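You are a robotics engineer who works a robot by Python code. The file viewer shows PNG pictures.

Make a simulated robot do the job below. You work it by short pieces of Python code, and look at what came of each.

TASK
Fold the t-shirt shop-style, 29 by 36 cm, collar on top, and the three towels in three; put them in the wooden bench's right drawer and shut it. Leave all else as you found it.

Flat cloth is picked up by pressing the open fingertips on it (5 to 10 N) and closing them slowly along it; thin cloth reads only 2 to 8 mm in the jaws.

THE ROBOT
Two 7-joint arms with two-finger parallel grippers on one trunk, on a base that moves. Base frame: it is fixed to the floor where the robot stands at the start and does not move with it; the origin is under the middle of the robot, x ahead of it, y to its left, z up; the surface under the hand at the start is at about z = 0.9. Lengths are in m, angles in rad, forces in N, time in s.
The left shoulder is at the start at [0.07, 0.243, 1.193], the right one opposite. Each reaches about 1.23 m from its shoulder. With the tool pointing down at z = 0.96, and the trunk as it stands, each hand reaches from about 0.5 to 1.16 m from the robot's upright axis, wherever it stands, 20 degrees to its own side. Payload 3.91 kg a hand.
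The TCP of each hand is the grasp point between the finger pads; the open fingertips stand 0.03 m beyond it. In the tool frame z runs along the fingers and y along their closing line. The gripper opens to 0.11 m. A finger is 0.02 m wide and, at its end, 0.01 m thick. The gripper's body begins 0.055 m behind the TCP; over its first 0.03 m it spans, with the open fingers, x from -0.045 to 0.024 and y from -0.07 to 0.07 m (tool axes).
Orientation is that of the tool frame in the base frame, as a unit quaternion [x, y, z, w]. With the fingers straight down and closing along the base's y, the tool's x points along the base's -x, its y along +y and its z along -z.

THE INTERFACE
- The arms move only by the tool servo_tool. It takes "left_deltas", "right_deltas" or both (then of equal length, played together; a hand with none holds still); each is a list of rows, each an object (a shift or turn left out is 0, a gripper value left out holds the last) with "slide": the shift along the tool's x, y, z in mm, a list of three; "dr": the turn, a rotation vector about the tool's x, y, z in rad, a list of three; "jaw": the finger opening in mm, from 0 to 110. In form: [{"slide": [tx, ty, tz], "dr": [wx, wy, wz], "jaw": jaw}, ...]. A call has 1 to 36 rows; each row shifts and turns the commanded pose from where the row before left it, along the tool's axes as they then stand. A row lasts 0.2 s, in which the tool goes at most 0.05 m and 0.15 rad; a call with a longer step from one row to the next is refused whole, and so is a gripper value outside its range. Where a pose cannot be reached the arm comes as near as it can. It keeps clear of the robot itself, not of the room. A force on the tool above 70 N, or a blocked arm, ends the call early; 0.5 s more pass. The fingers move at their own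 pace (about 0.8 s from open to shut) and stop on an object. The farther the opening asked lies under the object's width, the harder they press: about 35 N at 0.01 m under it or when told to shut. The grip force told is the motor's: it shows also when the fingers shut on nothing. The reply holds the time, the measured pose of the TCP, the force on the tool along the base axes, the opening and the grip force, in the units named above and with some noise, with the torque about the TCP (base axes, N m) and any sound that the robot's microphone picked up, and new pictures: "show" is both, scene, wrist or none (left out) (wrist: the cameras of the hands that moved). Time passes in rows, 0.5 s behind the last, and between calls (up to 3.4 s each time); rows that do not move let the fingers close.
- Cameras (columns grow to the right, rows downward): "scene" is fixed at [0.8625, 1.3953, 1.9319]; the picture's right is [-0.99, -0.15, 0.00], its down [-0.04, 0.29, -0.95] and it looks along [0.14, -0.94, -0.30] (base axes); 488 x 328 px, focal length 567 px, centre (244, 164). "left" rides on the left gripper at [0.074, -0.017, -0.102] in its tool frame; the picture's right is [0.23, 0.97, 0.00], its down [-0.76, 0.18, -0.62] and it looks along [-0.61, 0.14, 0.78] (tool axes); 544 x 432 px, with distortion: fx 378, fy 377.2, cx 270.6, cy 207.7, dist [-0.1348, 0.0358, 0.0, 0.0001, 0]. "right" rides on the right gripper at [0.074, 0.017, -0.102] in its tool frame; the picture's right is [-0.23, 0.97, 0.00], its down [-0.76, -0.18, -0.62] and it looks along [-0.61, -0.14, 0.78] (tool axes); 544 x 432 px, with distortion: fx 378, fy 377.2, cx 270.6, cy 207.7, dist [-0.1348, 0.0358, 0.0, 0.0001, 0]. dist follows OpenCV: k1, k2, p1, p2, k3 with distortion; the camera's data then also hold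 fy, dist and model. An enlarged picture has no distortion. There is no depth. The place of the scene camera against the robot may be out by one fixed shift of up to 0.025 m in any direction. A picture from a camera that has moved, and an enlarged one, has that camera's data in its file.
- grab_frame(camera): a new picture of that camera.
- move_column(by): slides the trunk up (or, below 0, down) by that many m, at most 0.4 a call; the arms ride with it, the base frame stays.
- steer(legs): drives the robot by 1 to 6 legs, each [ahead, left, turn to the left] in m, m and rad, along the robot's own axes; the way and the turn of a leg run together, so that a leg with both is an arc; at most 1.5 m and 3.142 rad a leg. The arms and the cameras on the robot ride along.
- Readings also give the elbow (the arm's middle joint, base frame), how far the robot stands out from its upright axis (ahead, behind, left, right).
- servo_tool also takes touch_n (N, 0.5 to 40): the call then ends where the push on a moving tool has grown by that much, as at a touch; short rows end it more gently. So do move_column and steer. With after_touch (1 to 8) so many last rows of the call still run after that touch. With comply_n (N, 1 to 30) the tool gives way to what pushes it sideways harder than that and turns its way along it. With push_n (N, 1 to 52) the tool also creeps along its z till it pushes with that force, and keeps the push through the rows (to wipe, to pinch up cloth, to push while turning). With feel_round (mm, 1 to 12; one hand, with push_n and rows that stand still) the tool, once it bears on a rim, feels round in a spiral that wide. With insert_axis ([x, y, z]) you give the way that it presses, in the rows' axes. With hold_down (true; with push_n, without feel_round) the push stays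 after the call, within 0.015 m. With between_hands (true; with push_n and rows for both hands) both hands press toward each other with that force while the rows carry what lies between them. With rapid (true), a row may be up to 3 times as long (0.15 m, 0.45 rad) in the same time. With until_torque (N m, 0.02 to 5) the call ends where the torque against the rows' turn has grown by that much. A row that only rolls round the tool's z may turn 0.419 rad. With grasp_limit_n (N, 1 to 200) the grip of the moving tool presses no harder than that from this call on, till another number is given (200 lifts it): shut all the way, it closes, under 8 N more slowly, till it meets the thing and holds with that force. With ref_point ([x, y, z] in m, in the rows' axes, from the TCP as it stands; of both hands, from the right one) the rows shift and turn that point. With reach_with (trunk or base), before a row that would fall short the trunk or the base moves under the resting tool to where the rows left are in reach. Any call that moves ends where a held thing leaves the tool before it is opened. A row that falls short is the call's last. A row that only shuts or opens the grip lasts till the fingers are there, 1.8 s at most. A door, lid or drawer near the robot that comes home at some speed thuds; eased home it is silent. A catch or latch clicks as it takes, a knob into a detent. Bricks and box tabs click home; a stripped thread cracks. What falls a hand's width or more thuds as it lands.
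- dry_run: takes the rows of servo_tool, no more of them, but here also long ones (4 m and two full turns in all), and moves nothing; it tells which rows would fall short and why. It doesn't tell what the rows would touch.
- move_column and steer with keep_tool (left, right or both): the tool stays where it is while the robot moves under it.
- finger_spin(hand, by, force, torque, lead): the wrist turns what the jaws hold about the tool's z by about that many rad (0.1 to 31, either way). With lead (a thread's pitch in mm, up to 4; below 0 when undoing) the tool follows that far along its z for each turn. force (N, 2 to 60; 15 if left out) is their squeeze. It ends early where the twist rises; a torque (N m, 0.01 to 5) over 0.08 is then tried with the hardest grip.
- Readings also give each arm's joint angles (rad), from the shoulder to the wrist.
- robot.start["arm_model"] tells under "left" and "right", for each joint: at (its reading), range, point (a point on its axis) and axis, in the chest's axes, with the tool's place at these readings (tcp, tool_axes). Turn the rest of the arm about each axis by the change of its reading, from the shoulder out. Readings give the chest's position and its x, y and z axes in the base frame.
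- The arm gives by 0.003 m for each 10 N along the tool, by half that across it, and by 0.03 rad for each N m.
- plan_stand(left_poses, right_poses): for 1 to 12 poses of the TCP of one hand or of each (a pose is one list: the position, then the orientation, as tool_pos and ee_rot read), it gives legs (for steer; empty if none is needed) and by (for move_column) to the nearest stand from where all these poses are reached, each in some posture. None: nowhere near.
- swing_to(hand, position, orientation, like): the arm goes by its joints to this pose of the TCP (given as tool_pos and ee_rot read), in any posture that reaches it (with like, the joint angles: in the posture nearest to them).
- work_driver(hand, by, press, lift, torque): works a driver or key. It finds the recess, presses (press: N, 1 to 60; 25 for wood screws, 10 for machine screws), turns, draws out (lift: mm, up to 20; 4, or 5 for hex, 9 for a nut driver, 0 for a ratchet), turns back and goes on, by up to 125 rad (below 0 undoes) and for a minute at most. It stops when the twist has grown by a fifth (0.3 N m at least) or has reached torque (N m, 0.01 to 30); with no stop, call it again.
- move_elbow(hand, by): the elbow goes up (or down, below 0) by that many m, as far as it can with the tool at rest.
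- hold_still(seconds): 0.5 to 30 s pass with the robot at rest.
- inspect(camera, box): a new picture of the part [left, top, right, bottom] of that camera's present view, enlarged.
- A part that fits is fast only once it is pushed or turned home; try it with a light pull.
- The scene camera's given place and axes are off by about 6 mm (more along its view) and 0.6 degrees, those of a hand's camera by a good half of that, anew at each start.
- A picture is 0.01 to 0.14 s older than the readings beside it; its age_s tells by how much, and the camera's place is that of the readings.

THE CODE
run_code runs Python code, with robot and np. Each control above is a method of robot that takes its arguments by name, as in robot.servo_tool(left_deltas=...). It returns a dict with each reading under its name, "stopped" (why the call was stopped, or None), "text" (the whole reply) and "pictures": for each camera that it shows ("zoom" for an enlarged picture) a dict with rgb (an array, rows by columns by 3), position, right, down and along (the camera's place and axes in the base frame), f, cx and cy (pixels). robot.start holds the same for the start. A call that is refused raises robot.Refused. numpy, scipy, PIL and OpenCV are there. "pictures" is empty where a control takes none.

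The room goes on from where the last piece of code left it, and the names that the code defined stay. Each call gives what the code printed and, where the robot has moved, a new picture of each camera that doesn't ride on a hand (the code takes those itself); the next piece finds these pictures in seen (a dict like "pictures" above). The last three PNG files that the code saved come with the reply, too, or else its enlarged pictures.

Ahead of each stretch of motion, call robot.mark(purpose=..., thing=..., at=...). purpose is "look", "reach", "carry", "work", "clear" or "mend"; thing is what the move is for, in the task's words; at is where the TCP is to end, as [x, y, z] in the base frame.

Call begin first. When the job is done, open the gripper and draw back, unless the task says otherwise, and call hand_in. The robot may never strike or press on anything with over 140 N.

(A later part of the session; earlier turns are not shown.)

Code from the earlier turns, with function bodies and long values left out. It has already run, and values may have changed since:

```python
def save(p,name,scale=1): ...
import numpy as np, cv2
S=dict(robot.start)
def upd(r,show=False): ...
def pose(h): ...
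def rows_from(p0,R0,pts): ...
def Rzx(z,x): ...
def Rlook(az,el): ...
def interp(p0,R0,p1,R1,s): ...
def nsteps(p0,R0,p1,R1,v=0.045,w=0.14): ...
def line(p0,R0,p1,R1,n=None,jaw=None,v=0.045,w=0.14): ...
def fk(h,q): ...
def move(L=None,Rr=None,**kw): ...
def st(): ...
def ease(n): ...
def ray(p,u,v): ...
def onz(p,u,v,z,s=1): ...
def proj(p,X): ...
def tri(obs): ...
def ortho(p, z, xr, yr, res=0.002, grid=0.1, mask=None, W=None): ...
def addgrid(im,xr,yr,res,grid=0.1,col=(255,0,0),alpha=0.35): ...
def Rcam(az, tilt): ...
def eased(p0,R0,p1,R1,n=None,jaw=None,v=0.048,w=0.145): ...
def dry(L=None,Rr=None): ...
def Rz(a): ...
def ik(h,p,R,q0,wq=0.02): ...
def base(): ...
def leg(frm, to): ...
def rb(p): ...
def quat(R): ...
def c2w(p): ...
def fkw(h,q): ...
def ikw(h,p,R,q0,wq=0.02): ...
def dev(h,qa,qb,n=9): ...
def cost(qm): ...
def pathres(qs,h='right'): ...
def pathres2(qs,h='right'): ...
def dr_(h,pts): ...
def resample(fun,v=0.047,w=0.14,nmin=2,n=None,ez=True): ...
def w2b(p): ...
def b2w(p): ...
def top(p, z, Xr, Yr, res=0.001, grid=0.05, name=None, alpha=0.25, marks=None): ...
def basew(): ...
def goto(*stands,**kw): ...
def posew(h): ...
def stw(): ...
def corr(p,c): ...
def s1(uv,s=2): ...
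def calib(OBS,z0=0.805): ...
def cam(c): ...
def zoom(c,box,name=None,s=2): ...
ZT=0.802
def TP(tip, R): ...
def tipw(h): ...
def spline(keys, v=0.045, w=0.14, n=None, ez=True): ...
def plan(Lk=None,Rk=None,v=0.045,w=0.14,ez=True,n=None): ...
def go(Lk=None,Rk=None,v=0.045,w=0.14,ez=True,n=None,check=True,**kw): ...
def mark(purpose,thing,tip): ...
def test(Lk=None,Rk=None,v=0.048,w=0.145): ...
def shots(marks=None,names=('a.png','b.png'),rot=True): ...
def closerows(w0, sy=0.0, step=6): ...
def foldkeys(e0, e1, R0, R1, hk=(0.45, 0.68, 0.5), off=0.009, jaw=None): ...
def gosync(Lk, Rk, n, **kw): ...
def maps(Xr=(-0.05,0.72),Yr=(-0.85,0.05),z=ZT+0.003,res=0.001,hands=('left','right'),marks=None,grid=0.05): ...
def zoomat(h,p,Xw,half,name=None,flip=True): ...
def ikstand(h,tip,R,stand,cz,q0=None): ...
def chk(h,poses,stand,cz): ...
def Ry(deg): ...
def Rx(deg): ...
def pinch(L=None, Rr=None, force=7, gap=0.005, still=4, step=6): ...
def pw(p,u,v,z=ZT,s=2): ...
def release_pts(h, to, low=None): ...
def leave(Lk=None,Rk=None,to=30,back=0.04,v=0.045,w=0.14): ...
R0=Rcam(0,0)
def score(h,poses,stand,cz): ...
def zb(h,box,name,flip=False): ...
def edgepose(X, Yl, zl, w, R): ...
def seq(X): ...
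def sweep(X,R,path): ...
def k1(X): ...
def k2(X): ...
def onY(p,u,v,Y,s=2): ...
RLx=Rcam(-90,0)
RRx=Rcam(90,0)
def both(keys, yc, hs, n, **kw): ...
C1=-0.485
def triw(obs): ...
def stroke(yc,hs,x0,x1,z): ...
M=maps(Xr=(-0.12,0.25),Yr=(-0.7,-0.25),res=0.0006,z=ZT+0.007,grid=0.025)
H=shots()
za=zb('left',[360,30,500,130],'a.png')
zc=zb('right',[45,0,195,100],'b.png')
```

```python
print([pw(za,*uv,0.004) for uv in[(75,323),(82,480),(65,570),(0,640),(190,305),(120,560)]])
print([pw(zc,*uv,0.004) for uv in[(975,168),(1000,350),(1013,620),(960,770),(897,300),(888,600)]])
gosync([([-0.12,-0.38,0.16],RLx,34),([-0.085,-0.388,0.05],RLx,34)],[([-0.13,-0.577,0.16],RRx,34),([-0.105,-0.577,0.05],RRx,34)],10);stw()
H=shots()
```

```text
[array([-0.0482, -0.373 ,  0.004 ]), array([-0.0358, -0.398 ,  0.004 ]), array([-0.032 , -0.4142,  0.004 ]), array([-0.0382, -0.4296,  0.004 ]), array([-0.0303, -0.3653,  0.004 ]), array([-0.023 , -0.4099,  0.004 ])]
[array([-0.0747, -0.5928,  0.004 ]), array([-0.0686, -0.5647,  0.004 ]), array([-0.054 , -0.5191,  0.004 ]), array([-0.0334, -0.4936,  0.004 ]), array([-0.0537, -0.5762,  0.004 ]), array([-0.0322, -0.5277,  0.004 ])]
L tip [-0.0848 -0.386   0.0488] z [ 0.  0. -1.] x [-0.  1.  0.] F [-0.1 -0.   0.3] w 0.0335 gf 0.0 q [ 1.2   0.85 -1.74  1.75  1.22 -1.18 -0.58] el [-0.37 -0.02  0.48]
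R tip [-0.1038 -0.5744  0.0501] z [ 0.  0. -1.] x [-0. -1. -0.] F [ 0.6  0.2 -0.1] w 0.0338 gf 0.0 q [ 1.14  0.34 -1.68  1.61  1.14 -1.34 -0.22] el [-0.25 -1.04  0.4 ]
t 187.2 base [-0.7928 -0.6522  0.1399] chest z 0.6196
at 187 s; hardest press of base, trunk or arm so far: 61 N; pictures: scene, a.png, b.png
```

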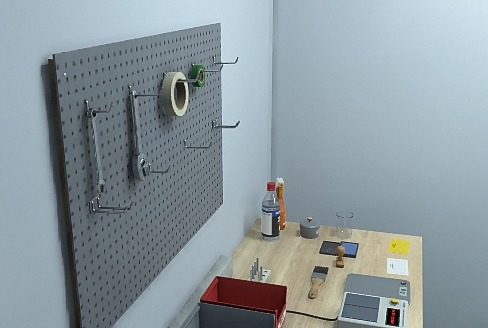

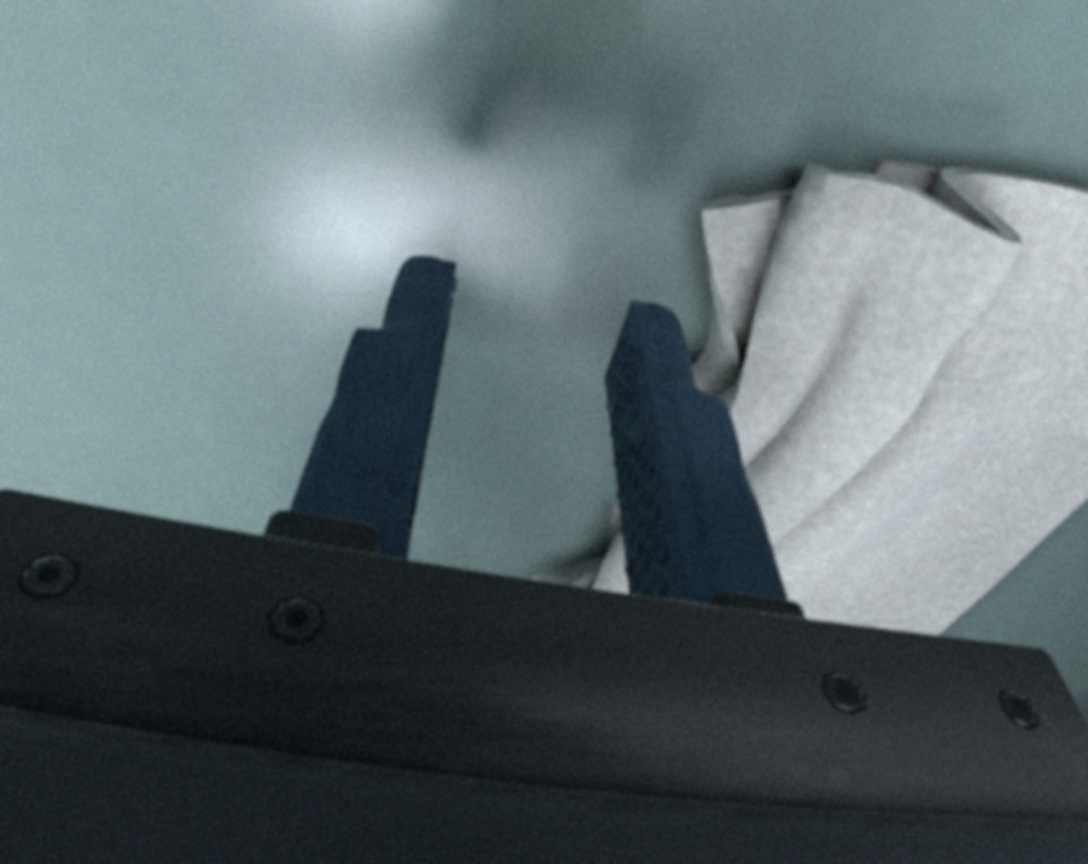

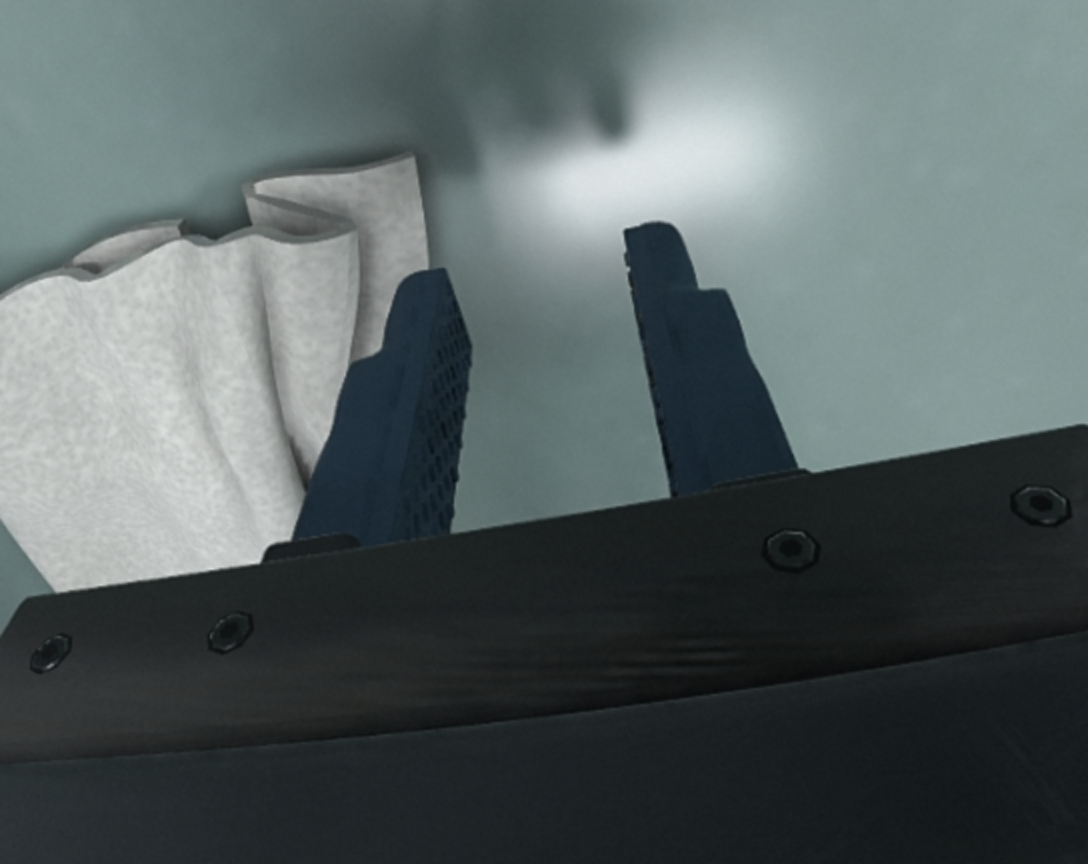

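```python
print([pw(H['left'],*uv,0.004) for uv in[(702,211),(718,320),(782,197)]],[pw(H['right'],*uv,0.004) for uv in[(414,154),(428,260),(250,185)]])
print('corner heights',triw([(H['left'],702,211,2),(za,75,323,2)]),triw([(H['right'],414,154,2),(zc,975,168,2)]))
```

```text
[array([-0.0484, -0.3732,  0.004 ]), array([-0.0332, -0.4017,  0.004 ]), array([-0.0305, -0.3648,  0.004 ])] [array([-0.0756, -0.5941,  0.004 ]), array([-0.07 , -0.566,  0.004]), array([-0.0331, -0.597 ,  0.004 ])]
corner heights (array([-0.0488, -0.3726,  0.0056]), [0.0001, 0.0001]) (array([-0.0735, -0.5921, -0.0026]), [0.0005, 0.0005])
at 187 s; hardest press of base, trunk or arm so far: 61 N; pictures: none, as the robot has not moved
```

```python
RLf=Rcam(-68,0);RRf=Rcam(82,0)
dL=np.array([0.92,0.39,0]);dR=np.array([0.99,-0.14,0])
gL=np.array([-0.023,-0.379,0.003]);gR=np.array([-0.052,-0.577,0.003])
gosync([(gL-0.034*dL+[0,0,0.018],RLf,30),(gL-0.030*dL+[0,0,0.006],RLf,30),(gL+[0,0,0.005],RLf,30)],[(gR-0.032*dR+[0,0,0.018],RRf,30),(gR-0.028*dR+[0,0,0.005],RRf,30),(gR+[0,0,0.004],RRf,30)],11);stw()
H=shots()
```

```text
L tip [-0.0226 -0.379   0.0083] z [ 0.  0. -1.] x [-0.38  0.93 -0.  ] F [-0.4 -0.7  0.4] w 0.0295 gf 0.0 q [ 1.15  0.77 -1.7   1.54  1.25 -1.15 -0.32] el [-0.35 -0.06  0.45]
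R tip [-0.0529 -0.5773  0.0072] z [-0. -0. -1.] x [-0.14 -0.99  0.  ] F [-0.8  0.2  2. ] w 0.0295 gf 0.1 q [ 1.11  0.29 -1.67  1.43  1.15 -1.29 -0.22] el [-0.25 -1.01  0.38]
t 189.9 base [-0.7928 -0.6522  0.1399] chest z 0.6201
at 190 s; hardest press of base, trunk or arm so far: 61 N; pictures: scene, a.png, b.png
```

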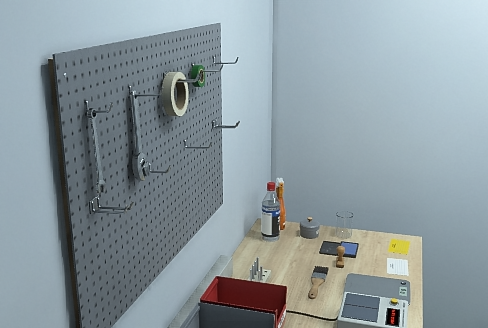

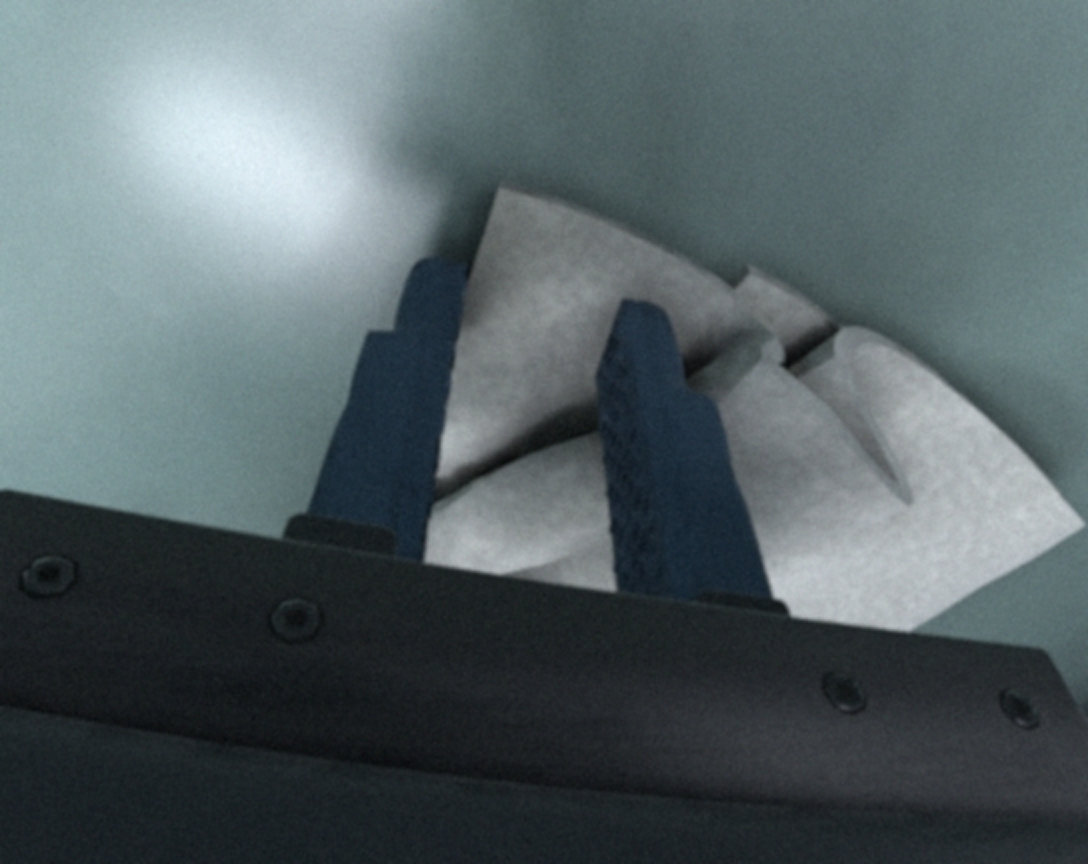

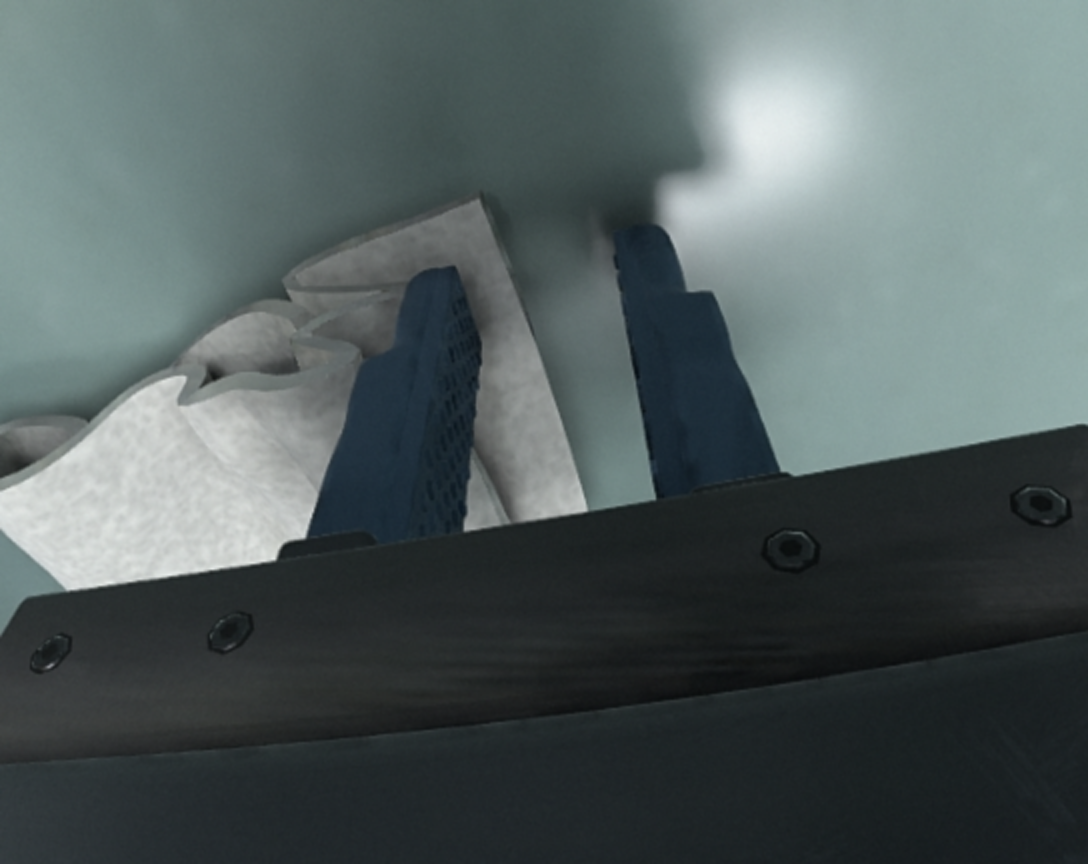

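```python
print([pw(H['left'],*uv,0.005) for uv in[(499,187),(465,300),(440,480),(735,290),(600,405)]],[pw(H['right'],*uv,0.005) for uv in[(481,196),(540,360),(585,510),(285,283)]])
zb('right',[130,80,330,240],'a.png');zb('left',[190,70,420,260],'b.png');
```

```text
[array([-0.045 , -0.3618,  0.005 ]), array([-0.0375, -0.3856,  0.005 ]), array([-0.0162, -0.4313,  0.005 ]), array([ 0.0053, -0.3522,  0.005 ]), array([ 0.0012, -0.391 ,  0.005 ])] [array([-0.0481, -0.6001,  0.005 ]), array([-0.0452, -0.5613,  0.005 ]), array([-0.0395, -0.514 ,  0.005 ]), array([-0.0034, -0.5978,  0.005 ])]
at 190 s; hardest press of base, trunk or arm so far: 61 N; pictures: a.png, b.png
```

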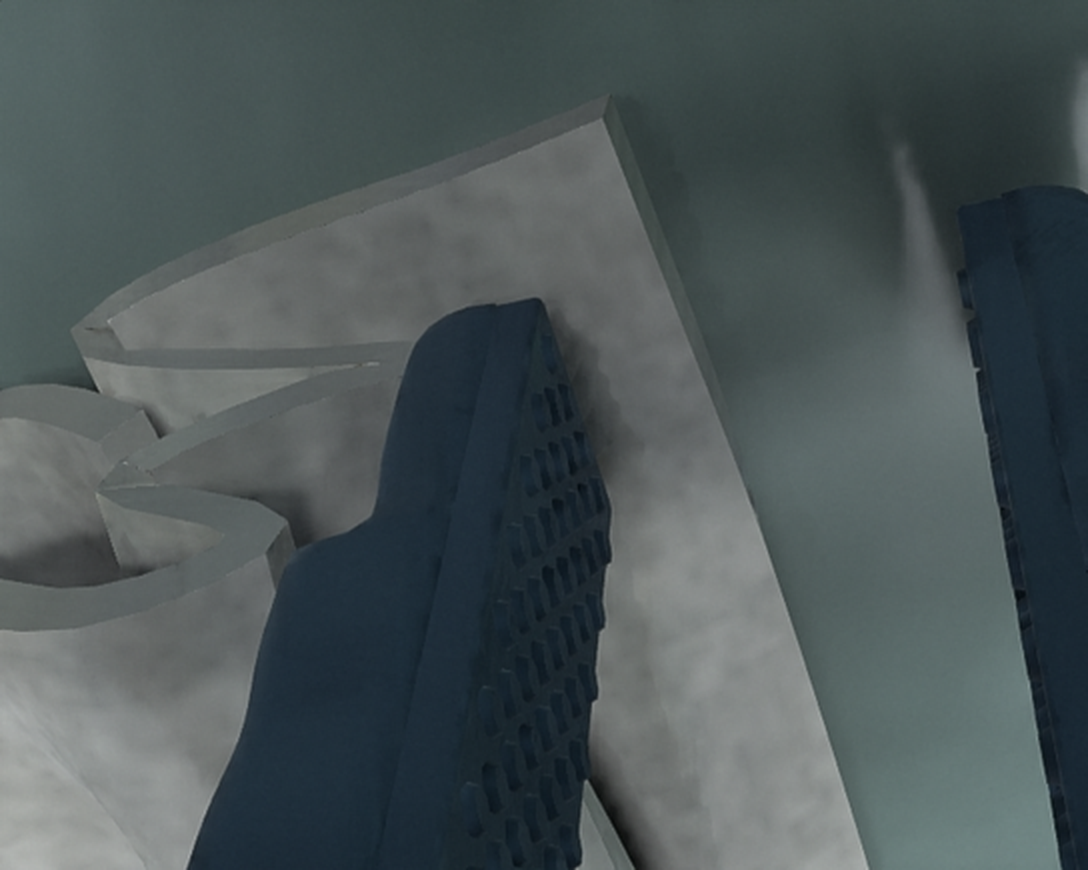

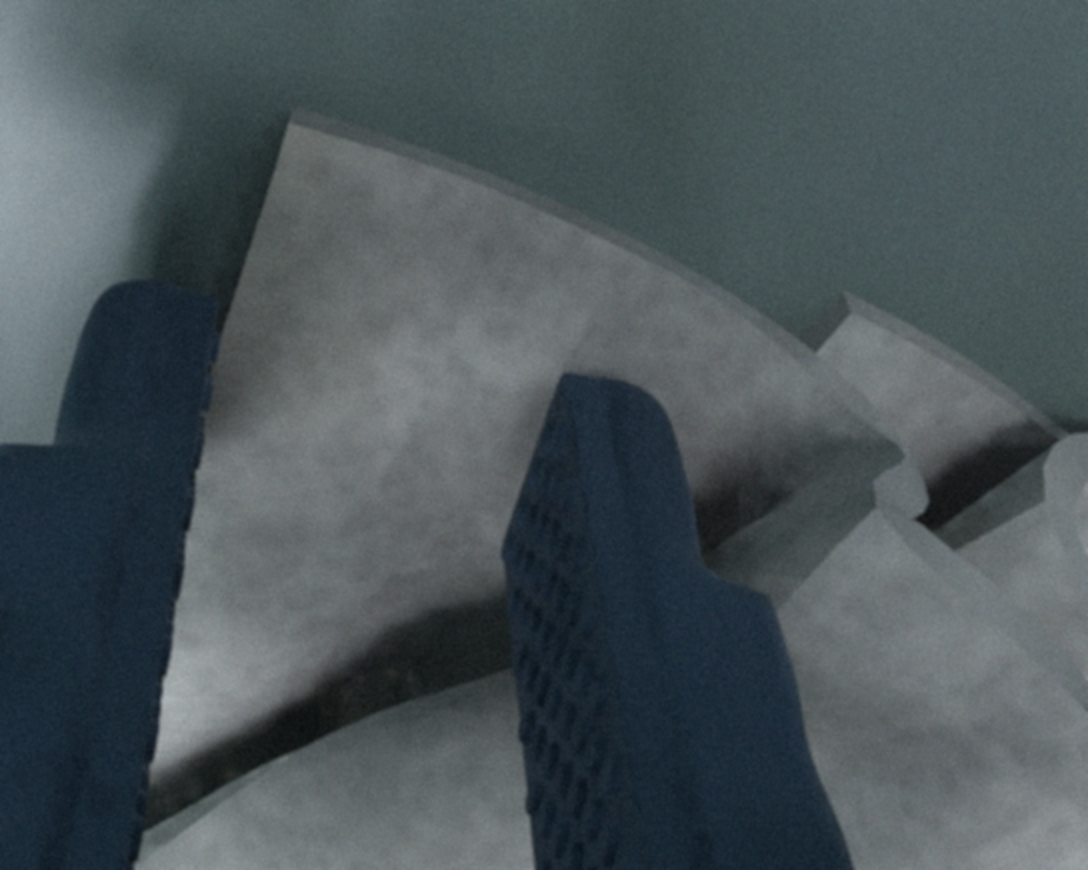

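```python
pl,Rl=tipw('left');pr,Rr=tipw('right')
gL=np.array([-0.0175,-0.378,0.004]);gR=np.array([-0.0405,-0.570,0.004]);RR0=Rcam(-5,0)
gosync([(pl+[0,0,0.003],RLf,30),(gL+[-0.002,0,0.008],RLf,30),(gL+[0,0,0.007],RLf,30)],[(pr+[-0.004,0,0.022],Rr,36),([-0.055,-0.572,0.04],Rcam(20,0),36),(gR+[-0.002,0,0.014],RR0,36)],14);stw()
H=shots([gR+[0,0.018,0],gR+[0,-0.018,0]])
```

```text
L tip [-0.0178 -0.3776  0.0115] z [ 0.  0. -1.] x [-0.38  0.93  0.  ] F [ 0.2 -0.4  0.4] w 0.0295 gf 0.1 q [ 1.16  0.76 -1.69  1.53  1.25 -1.16 -0.33] el [-0.35 -0.06  0.45]
R tip [-0.0421 -0.5699  0.018 ] z [-0. -0. -1.] x [-1.    0.09  0.  ] F [ 0.4  0.2 -0.1] w 0.0356 gf 0.0 q [ 0.99  0.27 -1.45  1.41  1.02 -1.43  1.23] el [-0.28 -1.    0.33]
t 193.4 base [-0.7928 -0.6522  0.1399] chest z 0.6202
at 193 s; hardest press of base, trunk or arm so far: 61 N; pictures: scene, a.png, b.png
```

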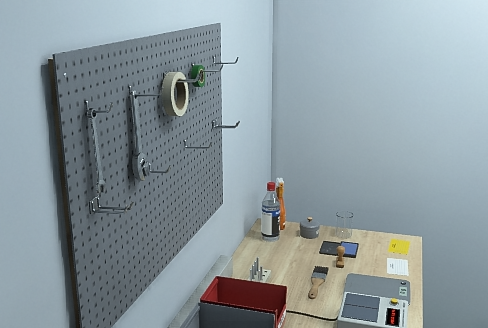

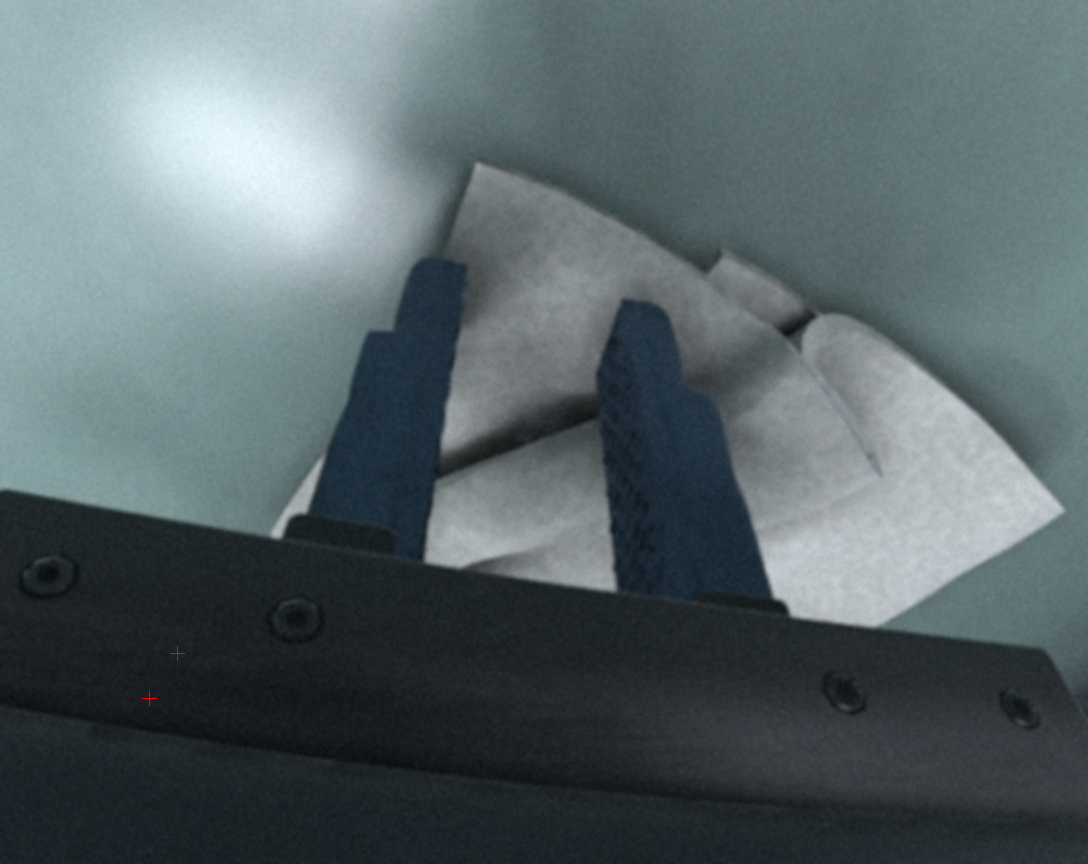

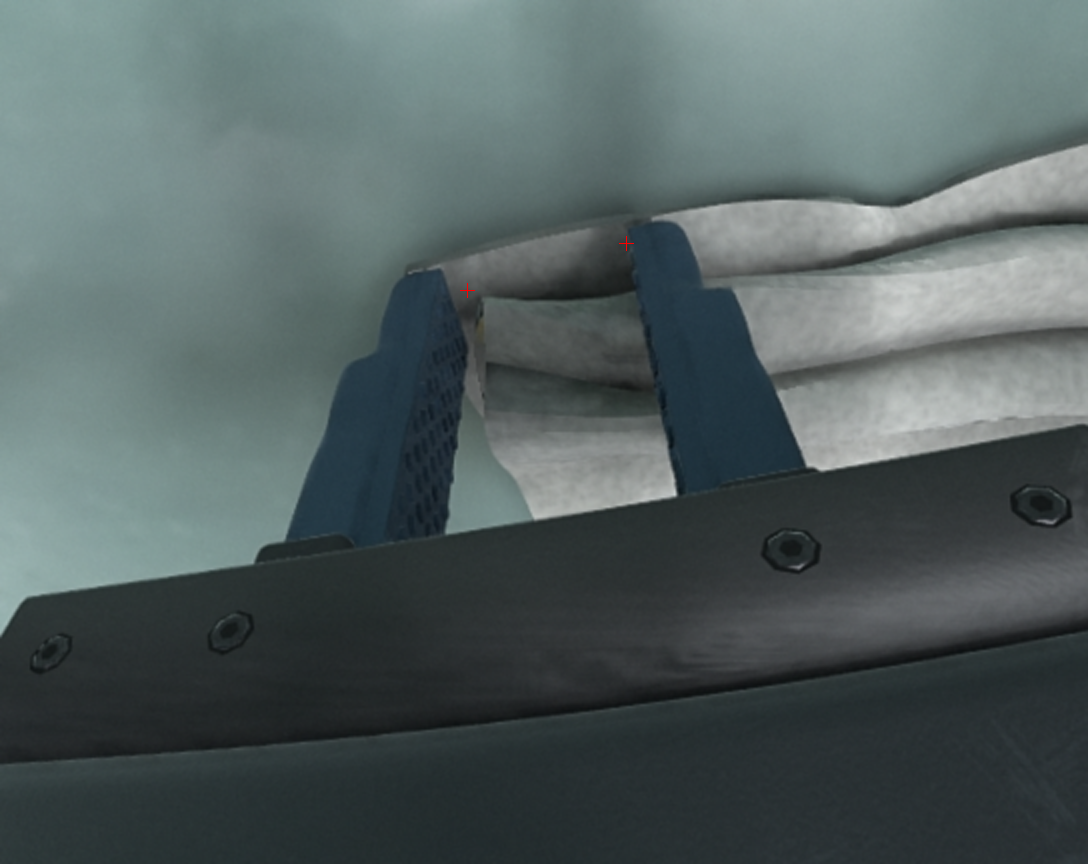

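```python
gR=np.array([-0.043,-0.569,0.004])
pinch((gL,RLf,30,0.5),(gR,RR0,36,0),force=7);stw()
if min(S['left_grip_width'],S['right_grip_width'])>0.002:
    pl,Rl=tipw('left');pr,Rr=tipw('right')
    gosync([(pl+[-0.015,0,0.02],RLf),([-0.10,-0.378,0.07],Rcam(-80,0)),([-0.18,-0.378,0.2],RLx)],[(pr+[-0.015,0,0.02],RR0),([-0.11,-0.570,0.07],R0),([-0.18,-0.572,0.2],R0)],12);stw()
H=shots()
```

```text
contact {'left': (array([-0.0171, -0.3782,  0.0056]), [0.7, 0.5, 5.0]), 'right': (array([-0.0425, -0.5688,  0.0075]), [-0.8, 1.1, 6.5])}
L tip [-0.0112 -0.3765  0.0043] z [-0.   -0.01 -1.  ] x [-0.37  0.93 -0.01] F [-2.6 -1.   6.4] w 0.0025 gf 35.3 q [ 1.14  0.75 -1.68  1.5   1.27 -1.15 -0.36] el [-0.34 -0.06  0.44]
R tip [-0.0423 -0.5681  0.007 ] z [ 0.01  0.   -1.  ] x [-1.    0.08 -0.01] F [-2.6  0.7  9.1] w 0.0065 gf 7.2 q [ 0.98  0.27 -1.45  1.4   1.   -1.42  1.22] el [-0.28 -1.    0.33]
t 202.0 base [-0.7928 -0.6522  0.1399] chest z 0.6203
L tip [-0.1795 -0.3785  0.1982] z [-0.  0. -1.] x [-0.  1.  0.] F [-0.1 -0.4  0.2] w 0.0022 gf 35.0 q [ 1.32  1.04 -1.68  2.11  1.27 -1.36 -0.45] el [-0.43  0.04  0.54]
R tip [-0.1803 -0.5726  0.1969] z [-0. -0. -1.] x [-1.  0.  0.] F [ 0.7  0.4 -0.5] w 0.0061 gf 6.6 q [ 1.06  0.39 -1.39  1.92  1.11 -1.7   1.46] el [-0.27 -1.06  0.38]
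t 204.8 base [-0.7928 -0.6522  0.1399] chest z 0.6211
at 205 s; hardest press of base, trunk or arm so far: 61 N; pictures: scene, a.png, b.png
```

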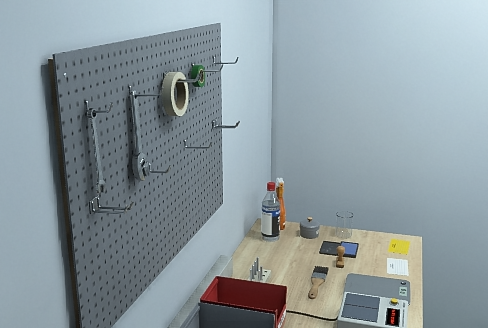

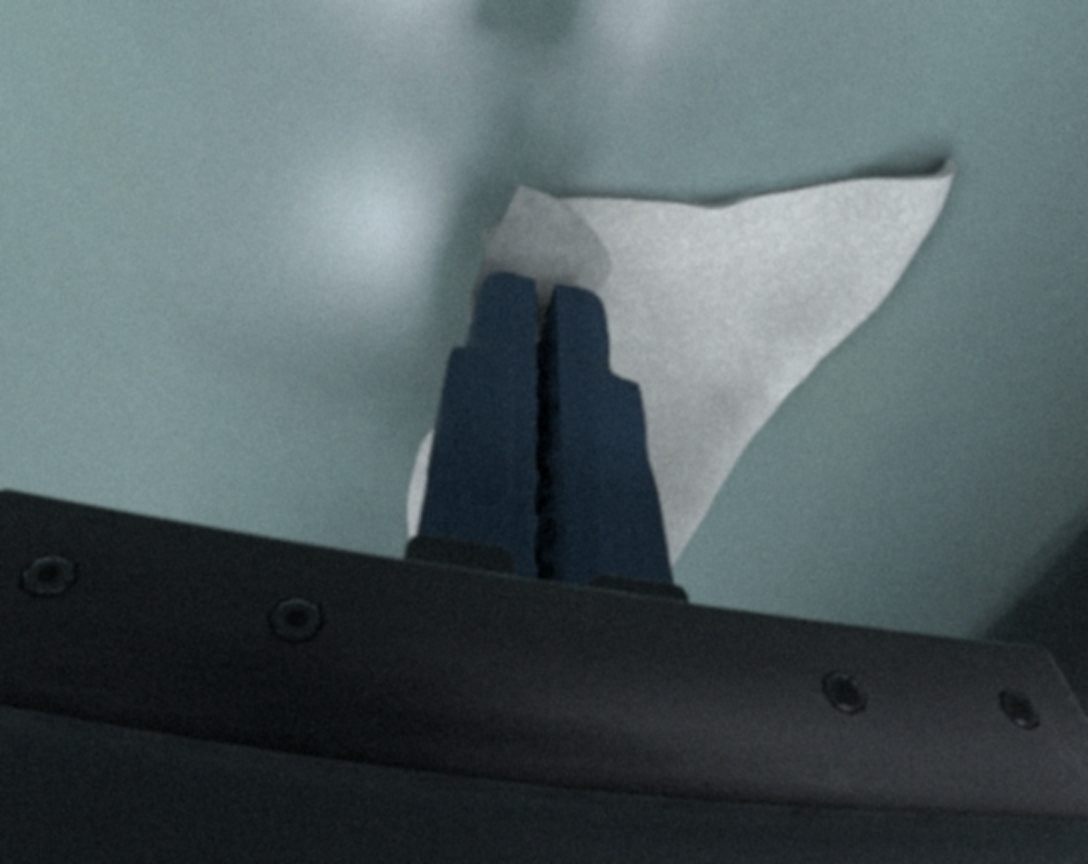

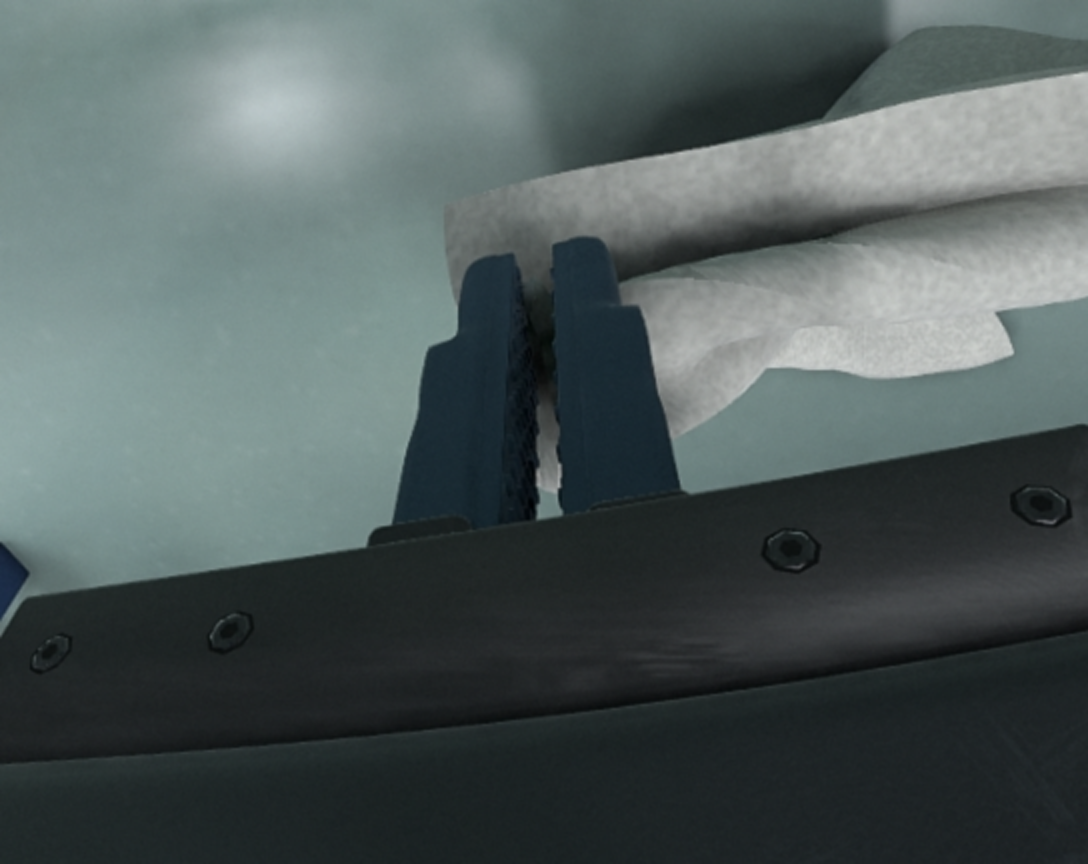

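```python
mark('mend','white towel: back onto the table',[0.3,C1,1.27])
upd(robot.move_column(by=0.4));upd(robot.move_column(by=0.22));stw()
gosync([([-0.17,-0.36,1.05],RLx),([-0.05,-0.345,1.28],RLx)],[([-0.17,-0.555,1.05],R0),([-0.05,-0.54,1.28],R0)],14)
goto((-0.62,-0.70,0));stw()
H=shots()
```

```text
L tip [-0.1788 -0.3782  0.817 ] z [-0.  0. -1.] x [-0.  1.  0.] F [ 0.1 -0.4  0.2] w 0.0022 gf 34.5 q [ 1.32  1.04 -1.69  2.12  1.27 -1.36 -0.44] el [-0.43  0.04  1.16]
R tip [-0.179  -0.5718  0.816 ] z [-0. -0. -1.] x [-1.  0.  0.] F [ 0.5  0.5 -0.5] w 0.0061 gf 5.8 q [ 1.06  0.39 -1.4   1.93  1.11 -1.7   1.47] el [-0.27 -1.07  1.  ]
t 213.9 base [-0.7928 -0.6522  0.1399] chest z 1.2409
L tip [ 0.1196 -0.3964  1.2819] z [ 0.  0. -1.] x [0. 1. 0.] F [-0.4 -0.2  0.1] w 0.0022 gf 34.9 q [ 1.88  0.92 -1.47  1.78  1.83 -1.87 -0.66] el [-0.21 -0.05  1.36]
R tip [ 0.1175 -0.5901  1.2827] z [ 0.01 -0.   -1.  ] x [-1.   -0.   -0.01] F [ 0.2  0.3 -0.5] w 0.0061 gf 5.9 q [ 1.87  0.29 -1.45  1.57  1.85 -1.77  1.33] el [-0.05 -1.06  1.4 ]
t 221.2 base [-0.6229 -0.6993  0.0253] chest z 1.2409
at 222 s; hardest press of base, trunk or arm so far: 61 N; pictures: scene, a.png, b.png
```

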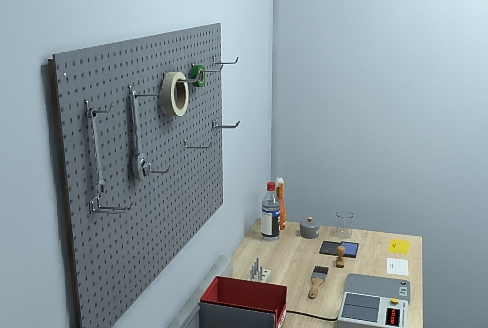

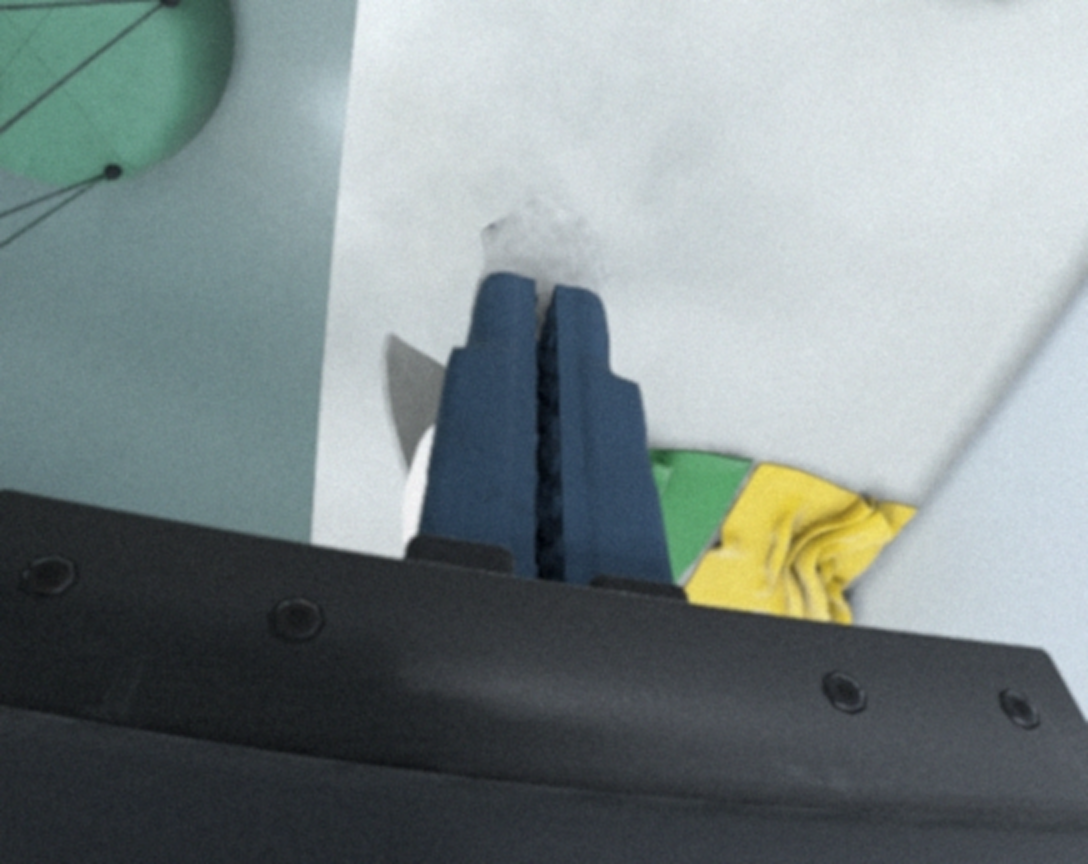

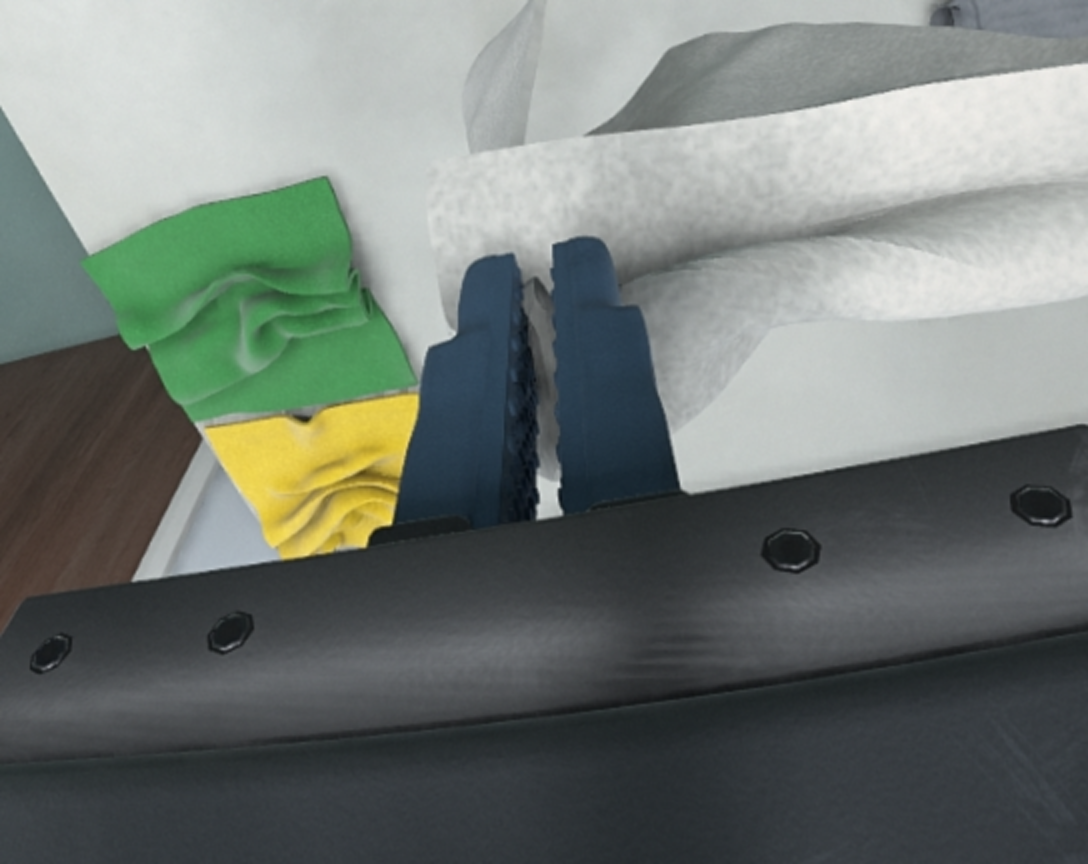

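```python
yl,yr=-0.385,-0.595
Lk=[([0.33,yl,1.28],Ry(-10)@RLx),([0.43,yl,1.235],Ry(-15)@RLx),([0.39,yl,1.17],Ry(-20)@RLx),([0.25,yl,1.02],Ry(-25)@RLx),([0.12,yl,0.88],Ry(-30)@RLx),([0.06,yl,0.822],Ry(-30)@RLx)]
Rk=[([0.33,yr,1.245],Ry(-10)@R0),([0.43,yr,1.19],Ry(-15)@R0),([0.39,yr,1.125],Ry(-18)@R0),([0.26,yr,0.985],Ry(-18)@R0),([0.16,yr,0.865],Ry(-15)@R0),([0.11,yr,0.825],Ry(-10)@R0)]
gosync(Lk,Rk,28);stw()
H=shots()
```

```text
L tip [ 0.0621 -0.3853  0.8212] z [ 0.5  -0.   -0.87] x [0. 1. 0.] F [ 0.3 -0.6  0.1] w 0.0022 gf 35.2 q [ 1.29  1.14 -1.74  2.18  0.7  -1.1  -0.28] el [-0.31  0.02  1.17]
R tip [ 0.1116 -0.5947  0.8234] z [ 0.17 -0.   -0.98] x [-0.98  0.   -0.17] F [ 0.4  0.7 -0.1] w 0.0061 gf 6.3 q [ 1.46  0.31 -1.8   1.73  1.23 -1.31  1.5 ] el [-0.03 -1.07  1.17]
t 231.9 base [-0.6231 -0.6993  0.0826] chest z 1.2414
at 232 s; hardest press of base, trunk or arm so far: 61 N; pictures: scene, a.png, b.png
```

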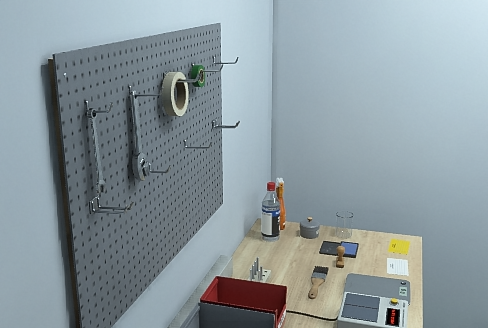

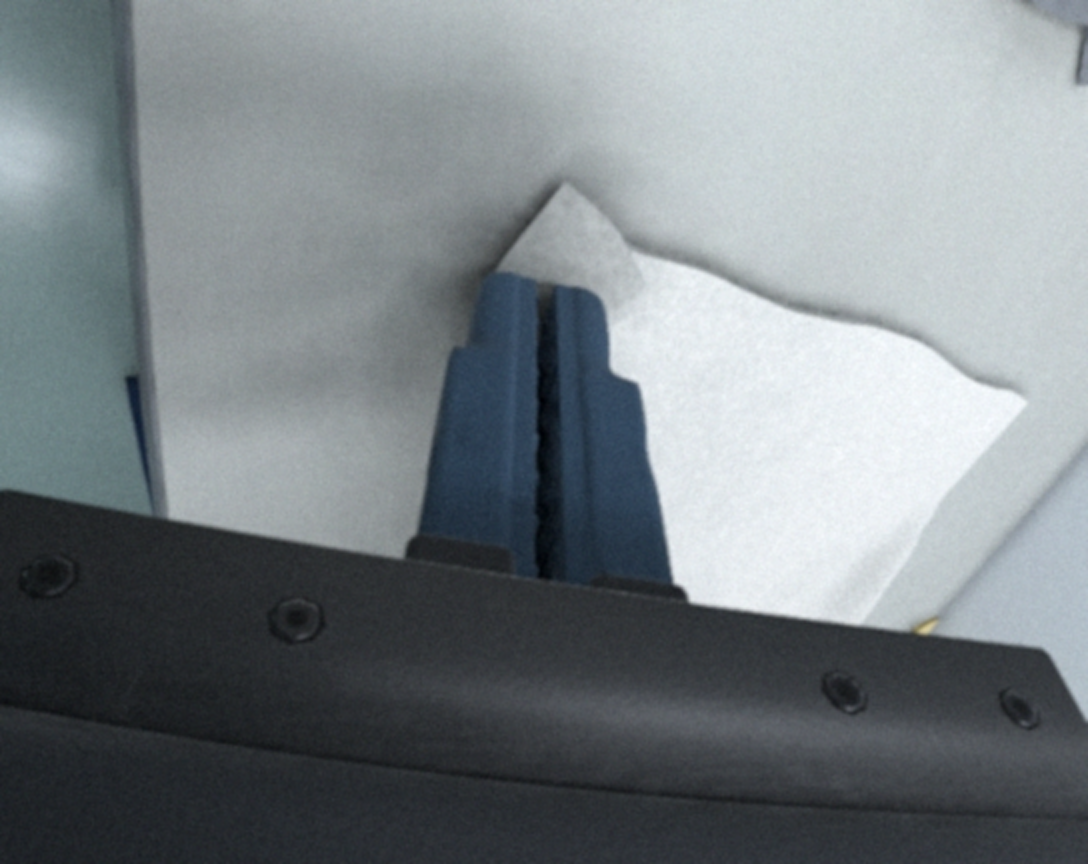

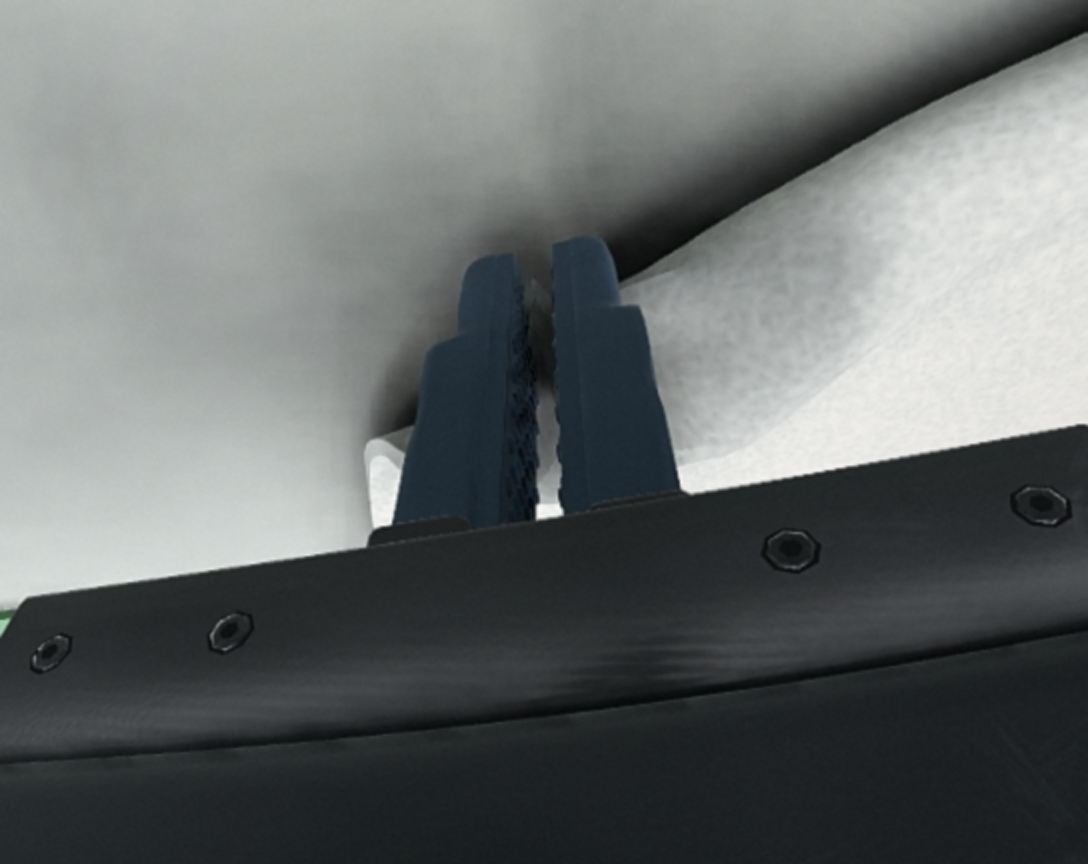

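```python
mark('clear','white towel',[0.15,-0.38,1.1])
leave([([0.20,-0.33,1.12],RLx,60)],[([0.04,-0.60,1.16],R0,100)],to=30,back=0.04);stw()
M=maps(Xr=(-0.05,0.55),Yr=(-0.75,-0.25),res=0.0007,z=ZT+0.003)
save(M['right'],'c.png',2)
```

```text
L tip [ 0.1992 -0.3291  1.1197] z [-0. -0. -1.] x [ 0.  1. -0.] F [-0.5 -0.2 -0.1] w 0.0605 gf 0.1 q [ 1.71  0.96 -1.56  1.66  1.66 -1.68 -0.86] el [-0.21 -0.04  1.29]
R tip [ 0.0395 -0.6009  1.1605] z [ 0.  0. -1.] x [-1. -0. -0.] F [ 0.5  0.3 -0.2] w 0.1001 gf 0.0 q [ 1.77  0.36 -1.52  1.85  1.77 -1.63  1.5 ] el [-0.05 -1.1   1.35]
t 235.1 base [-0.6231 -0.6993  0.0826] chest z 1.2407
at 235 s; hardest press of base, trunk or arm so far: 61 N; pictures: scene, a.png, b.png, c.png
```

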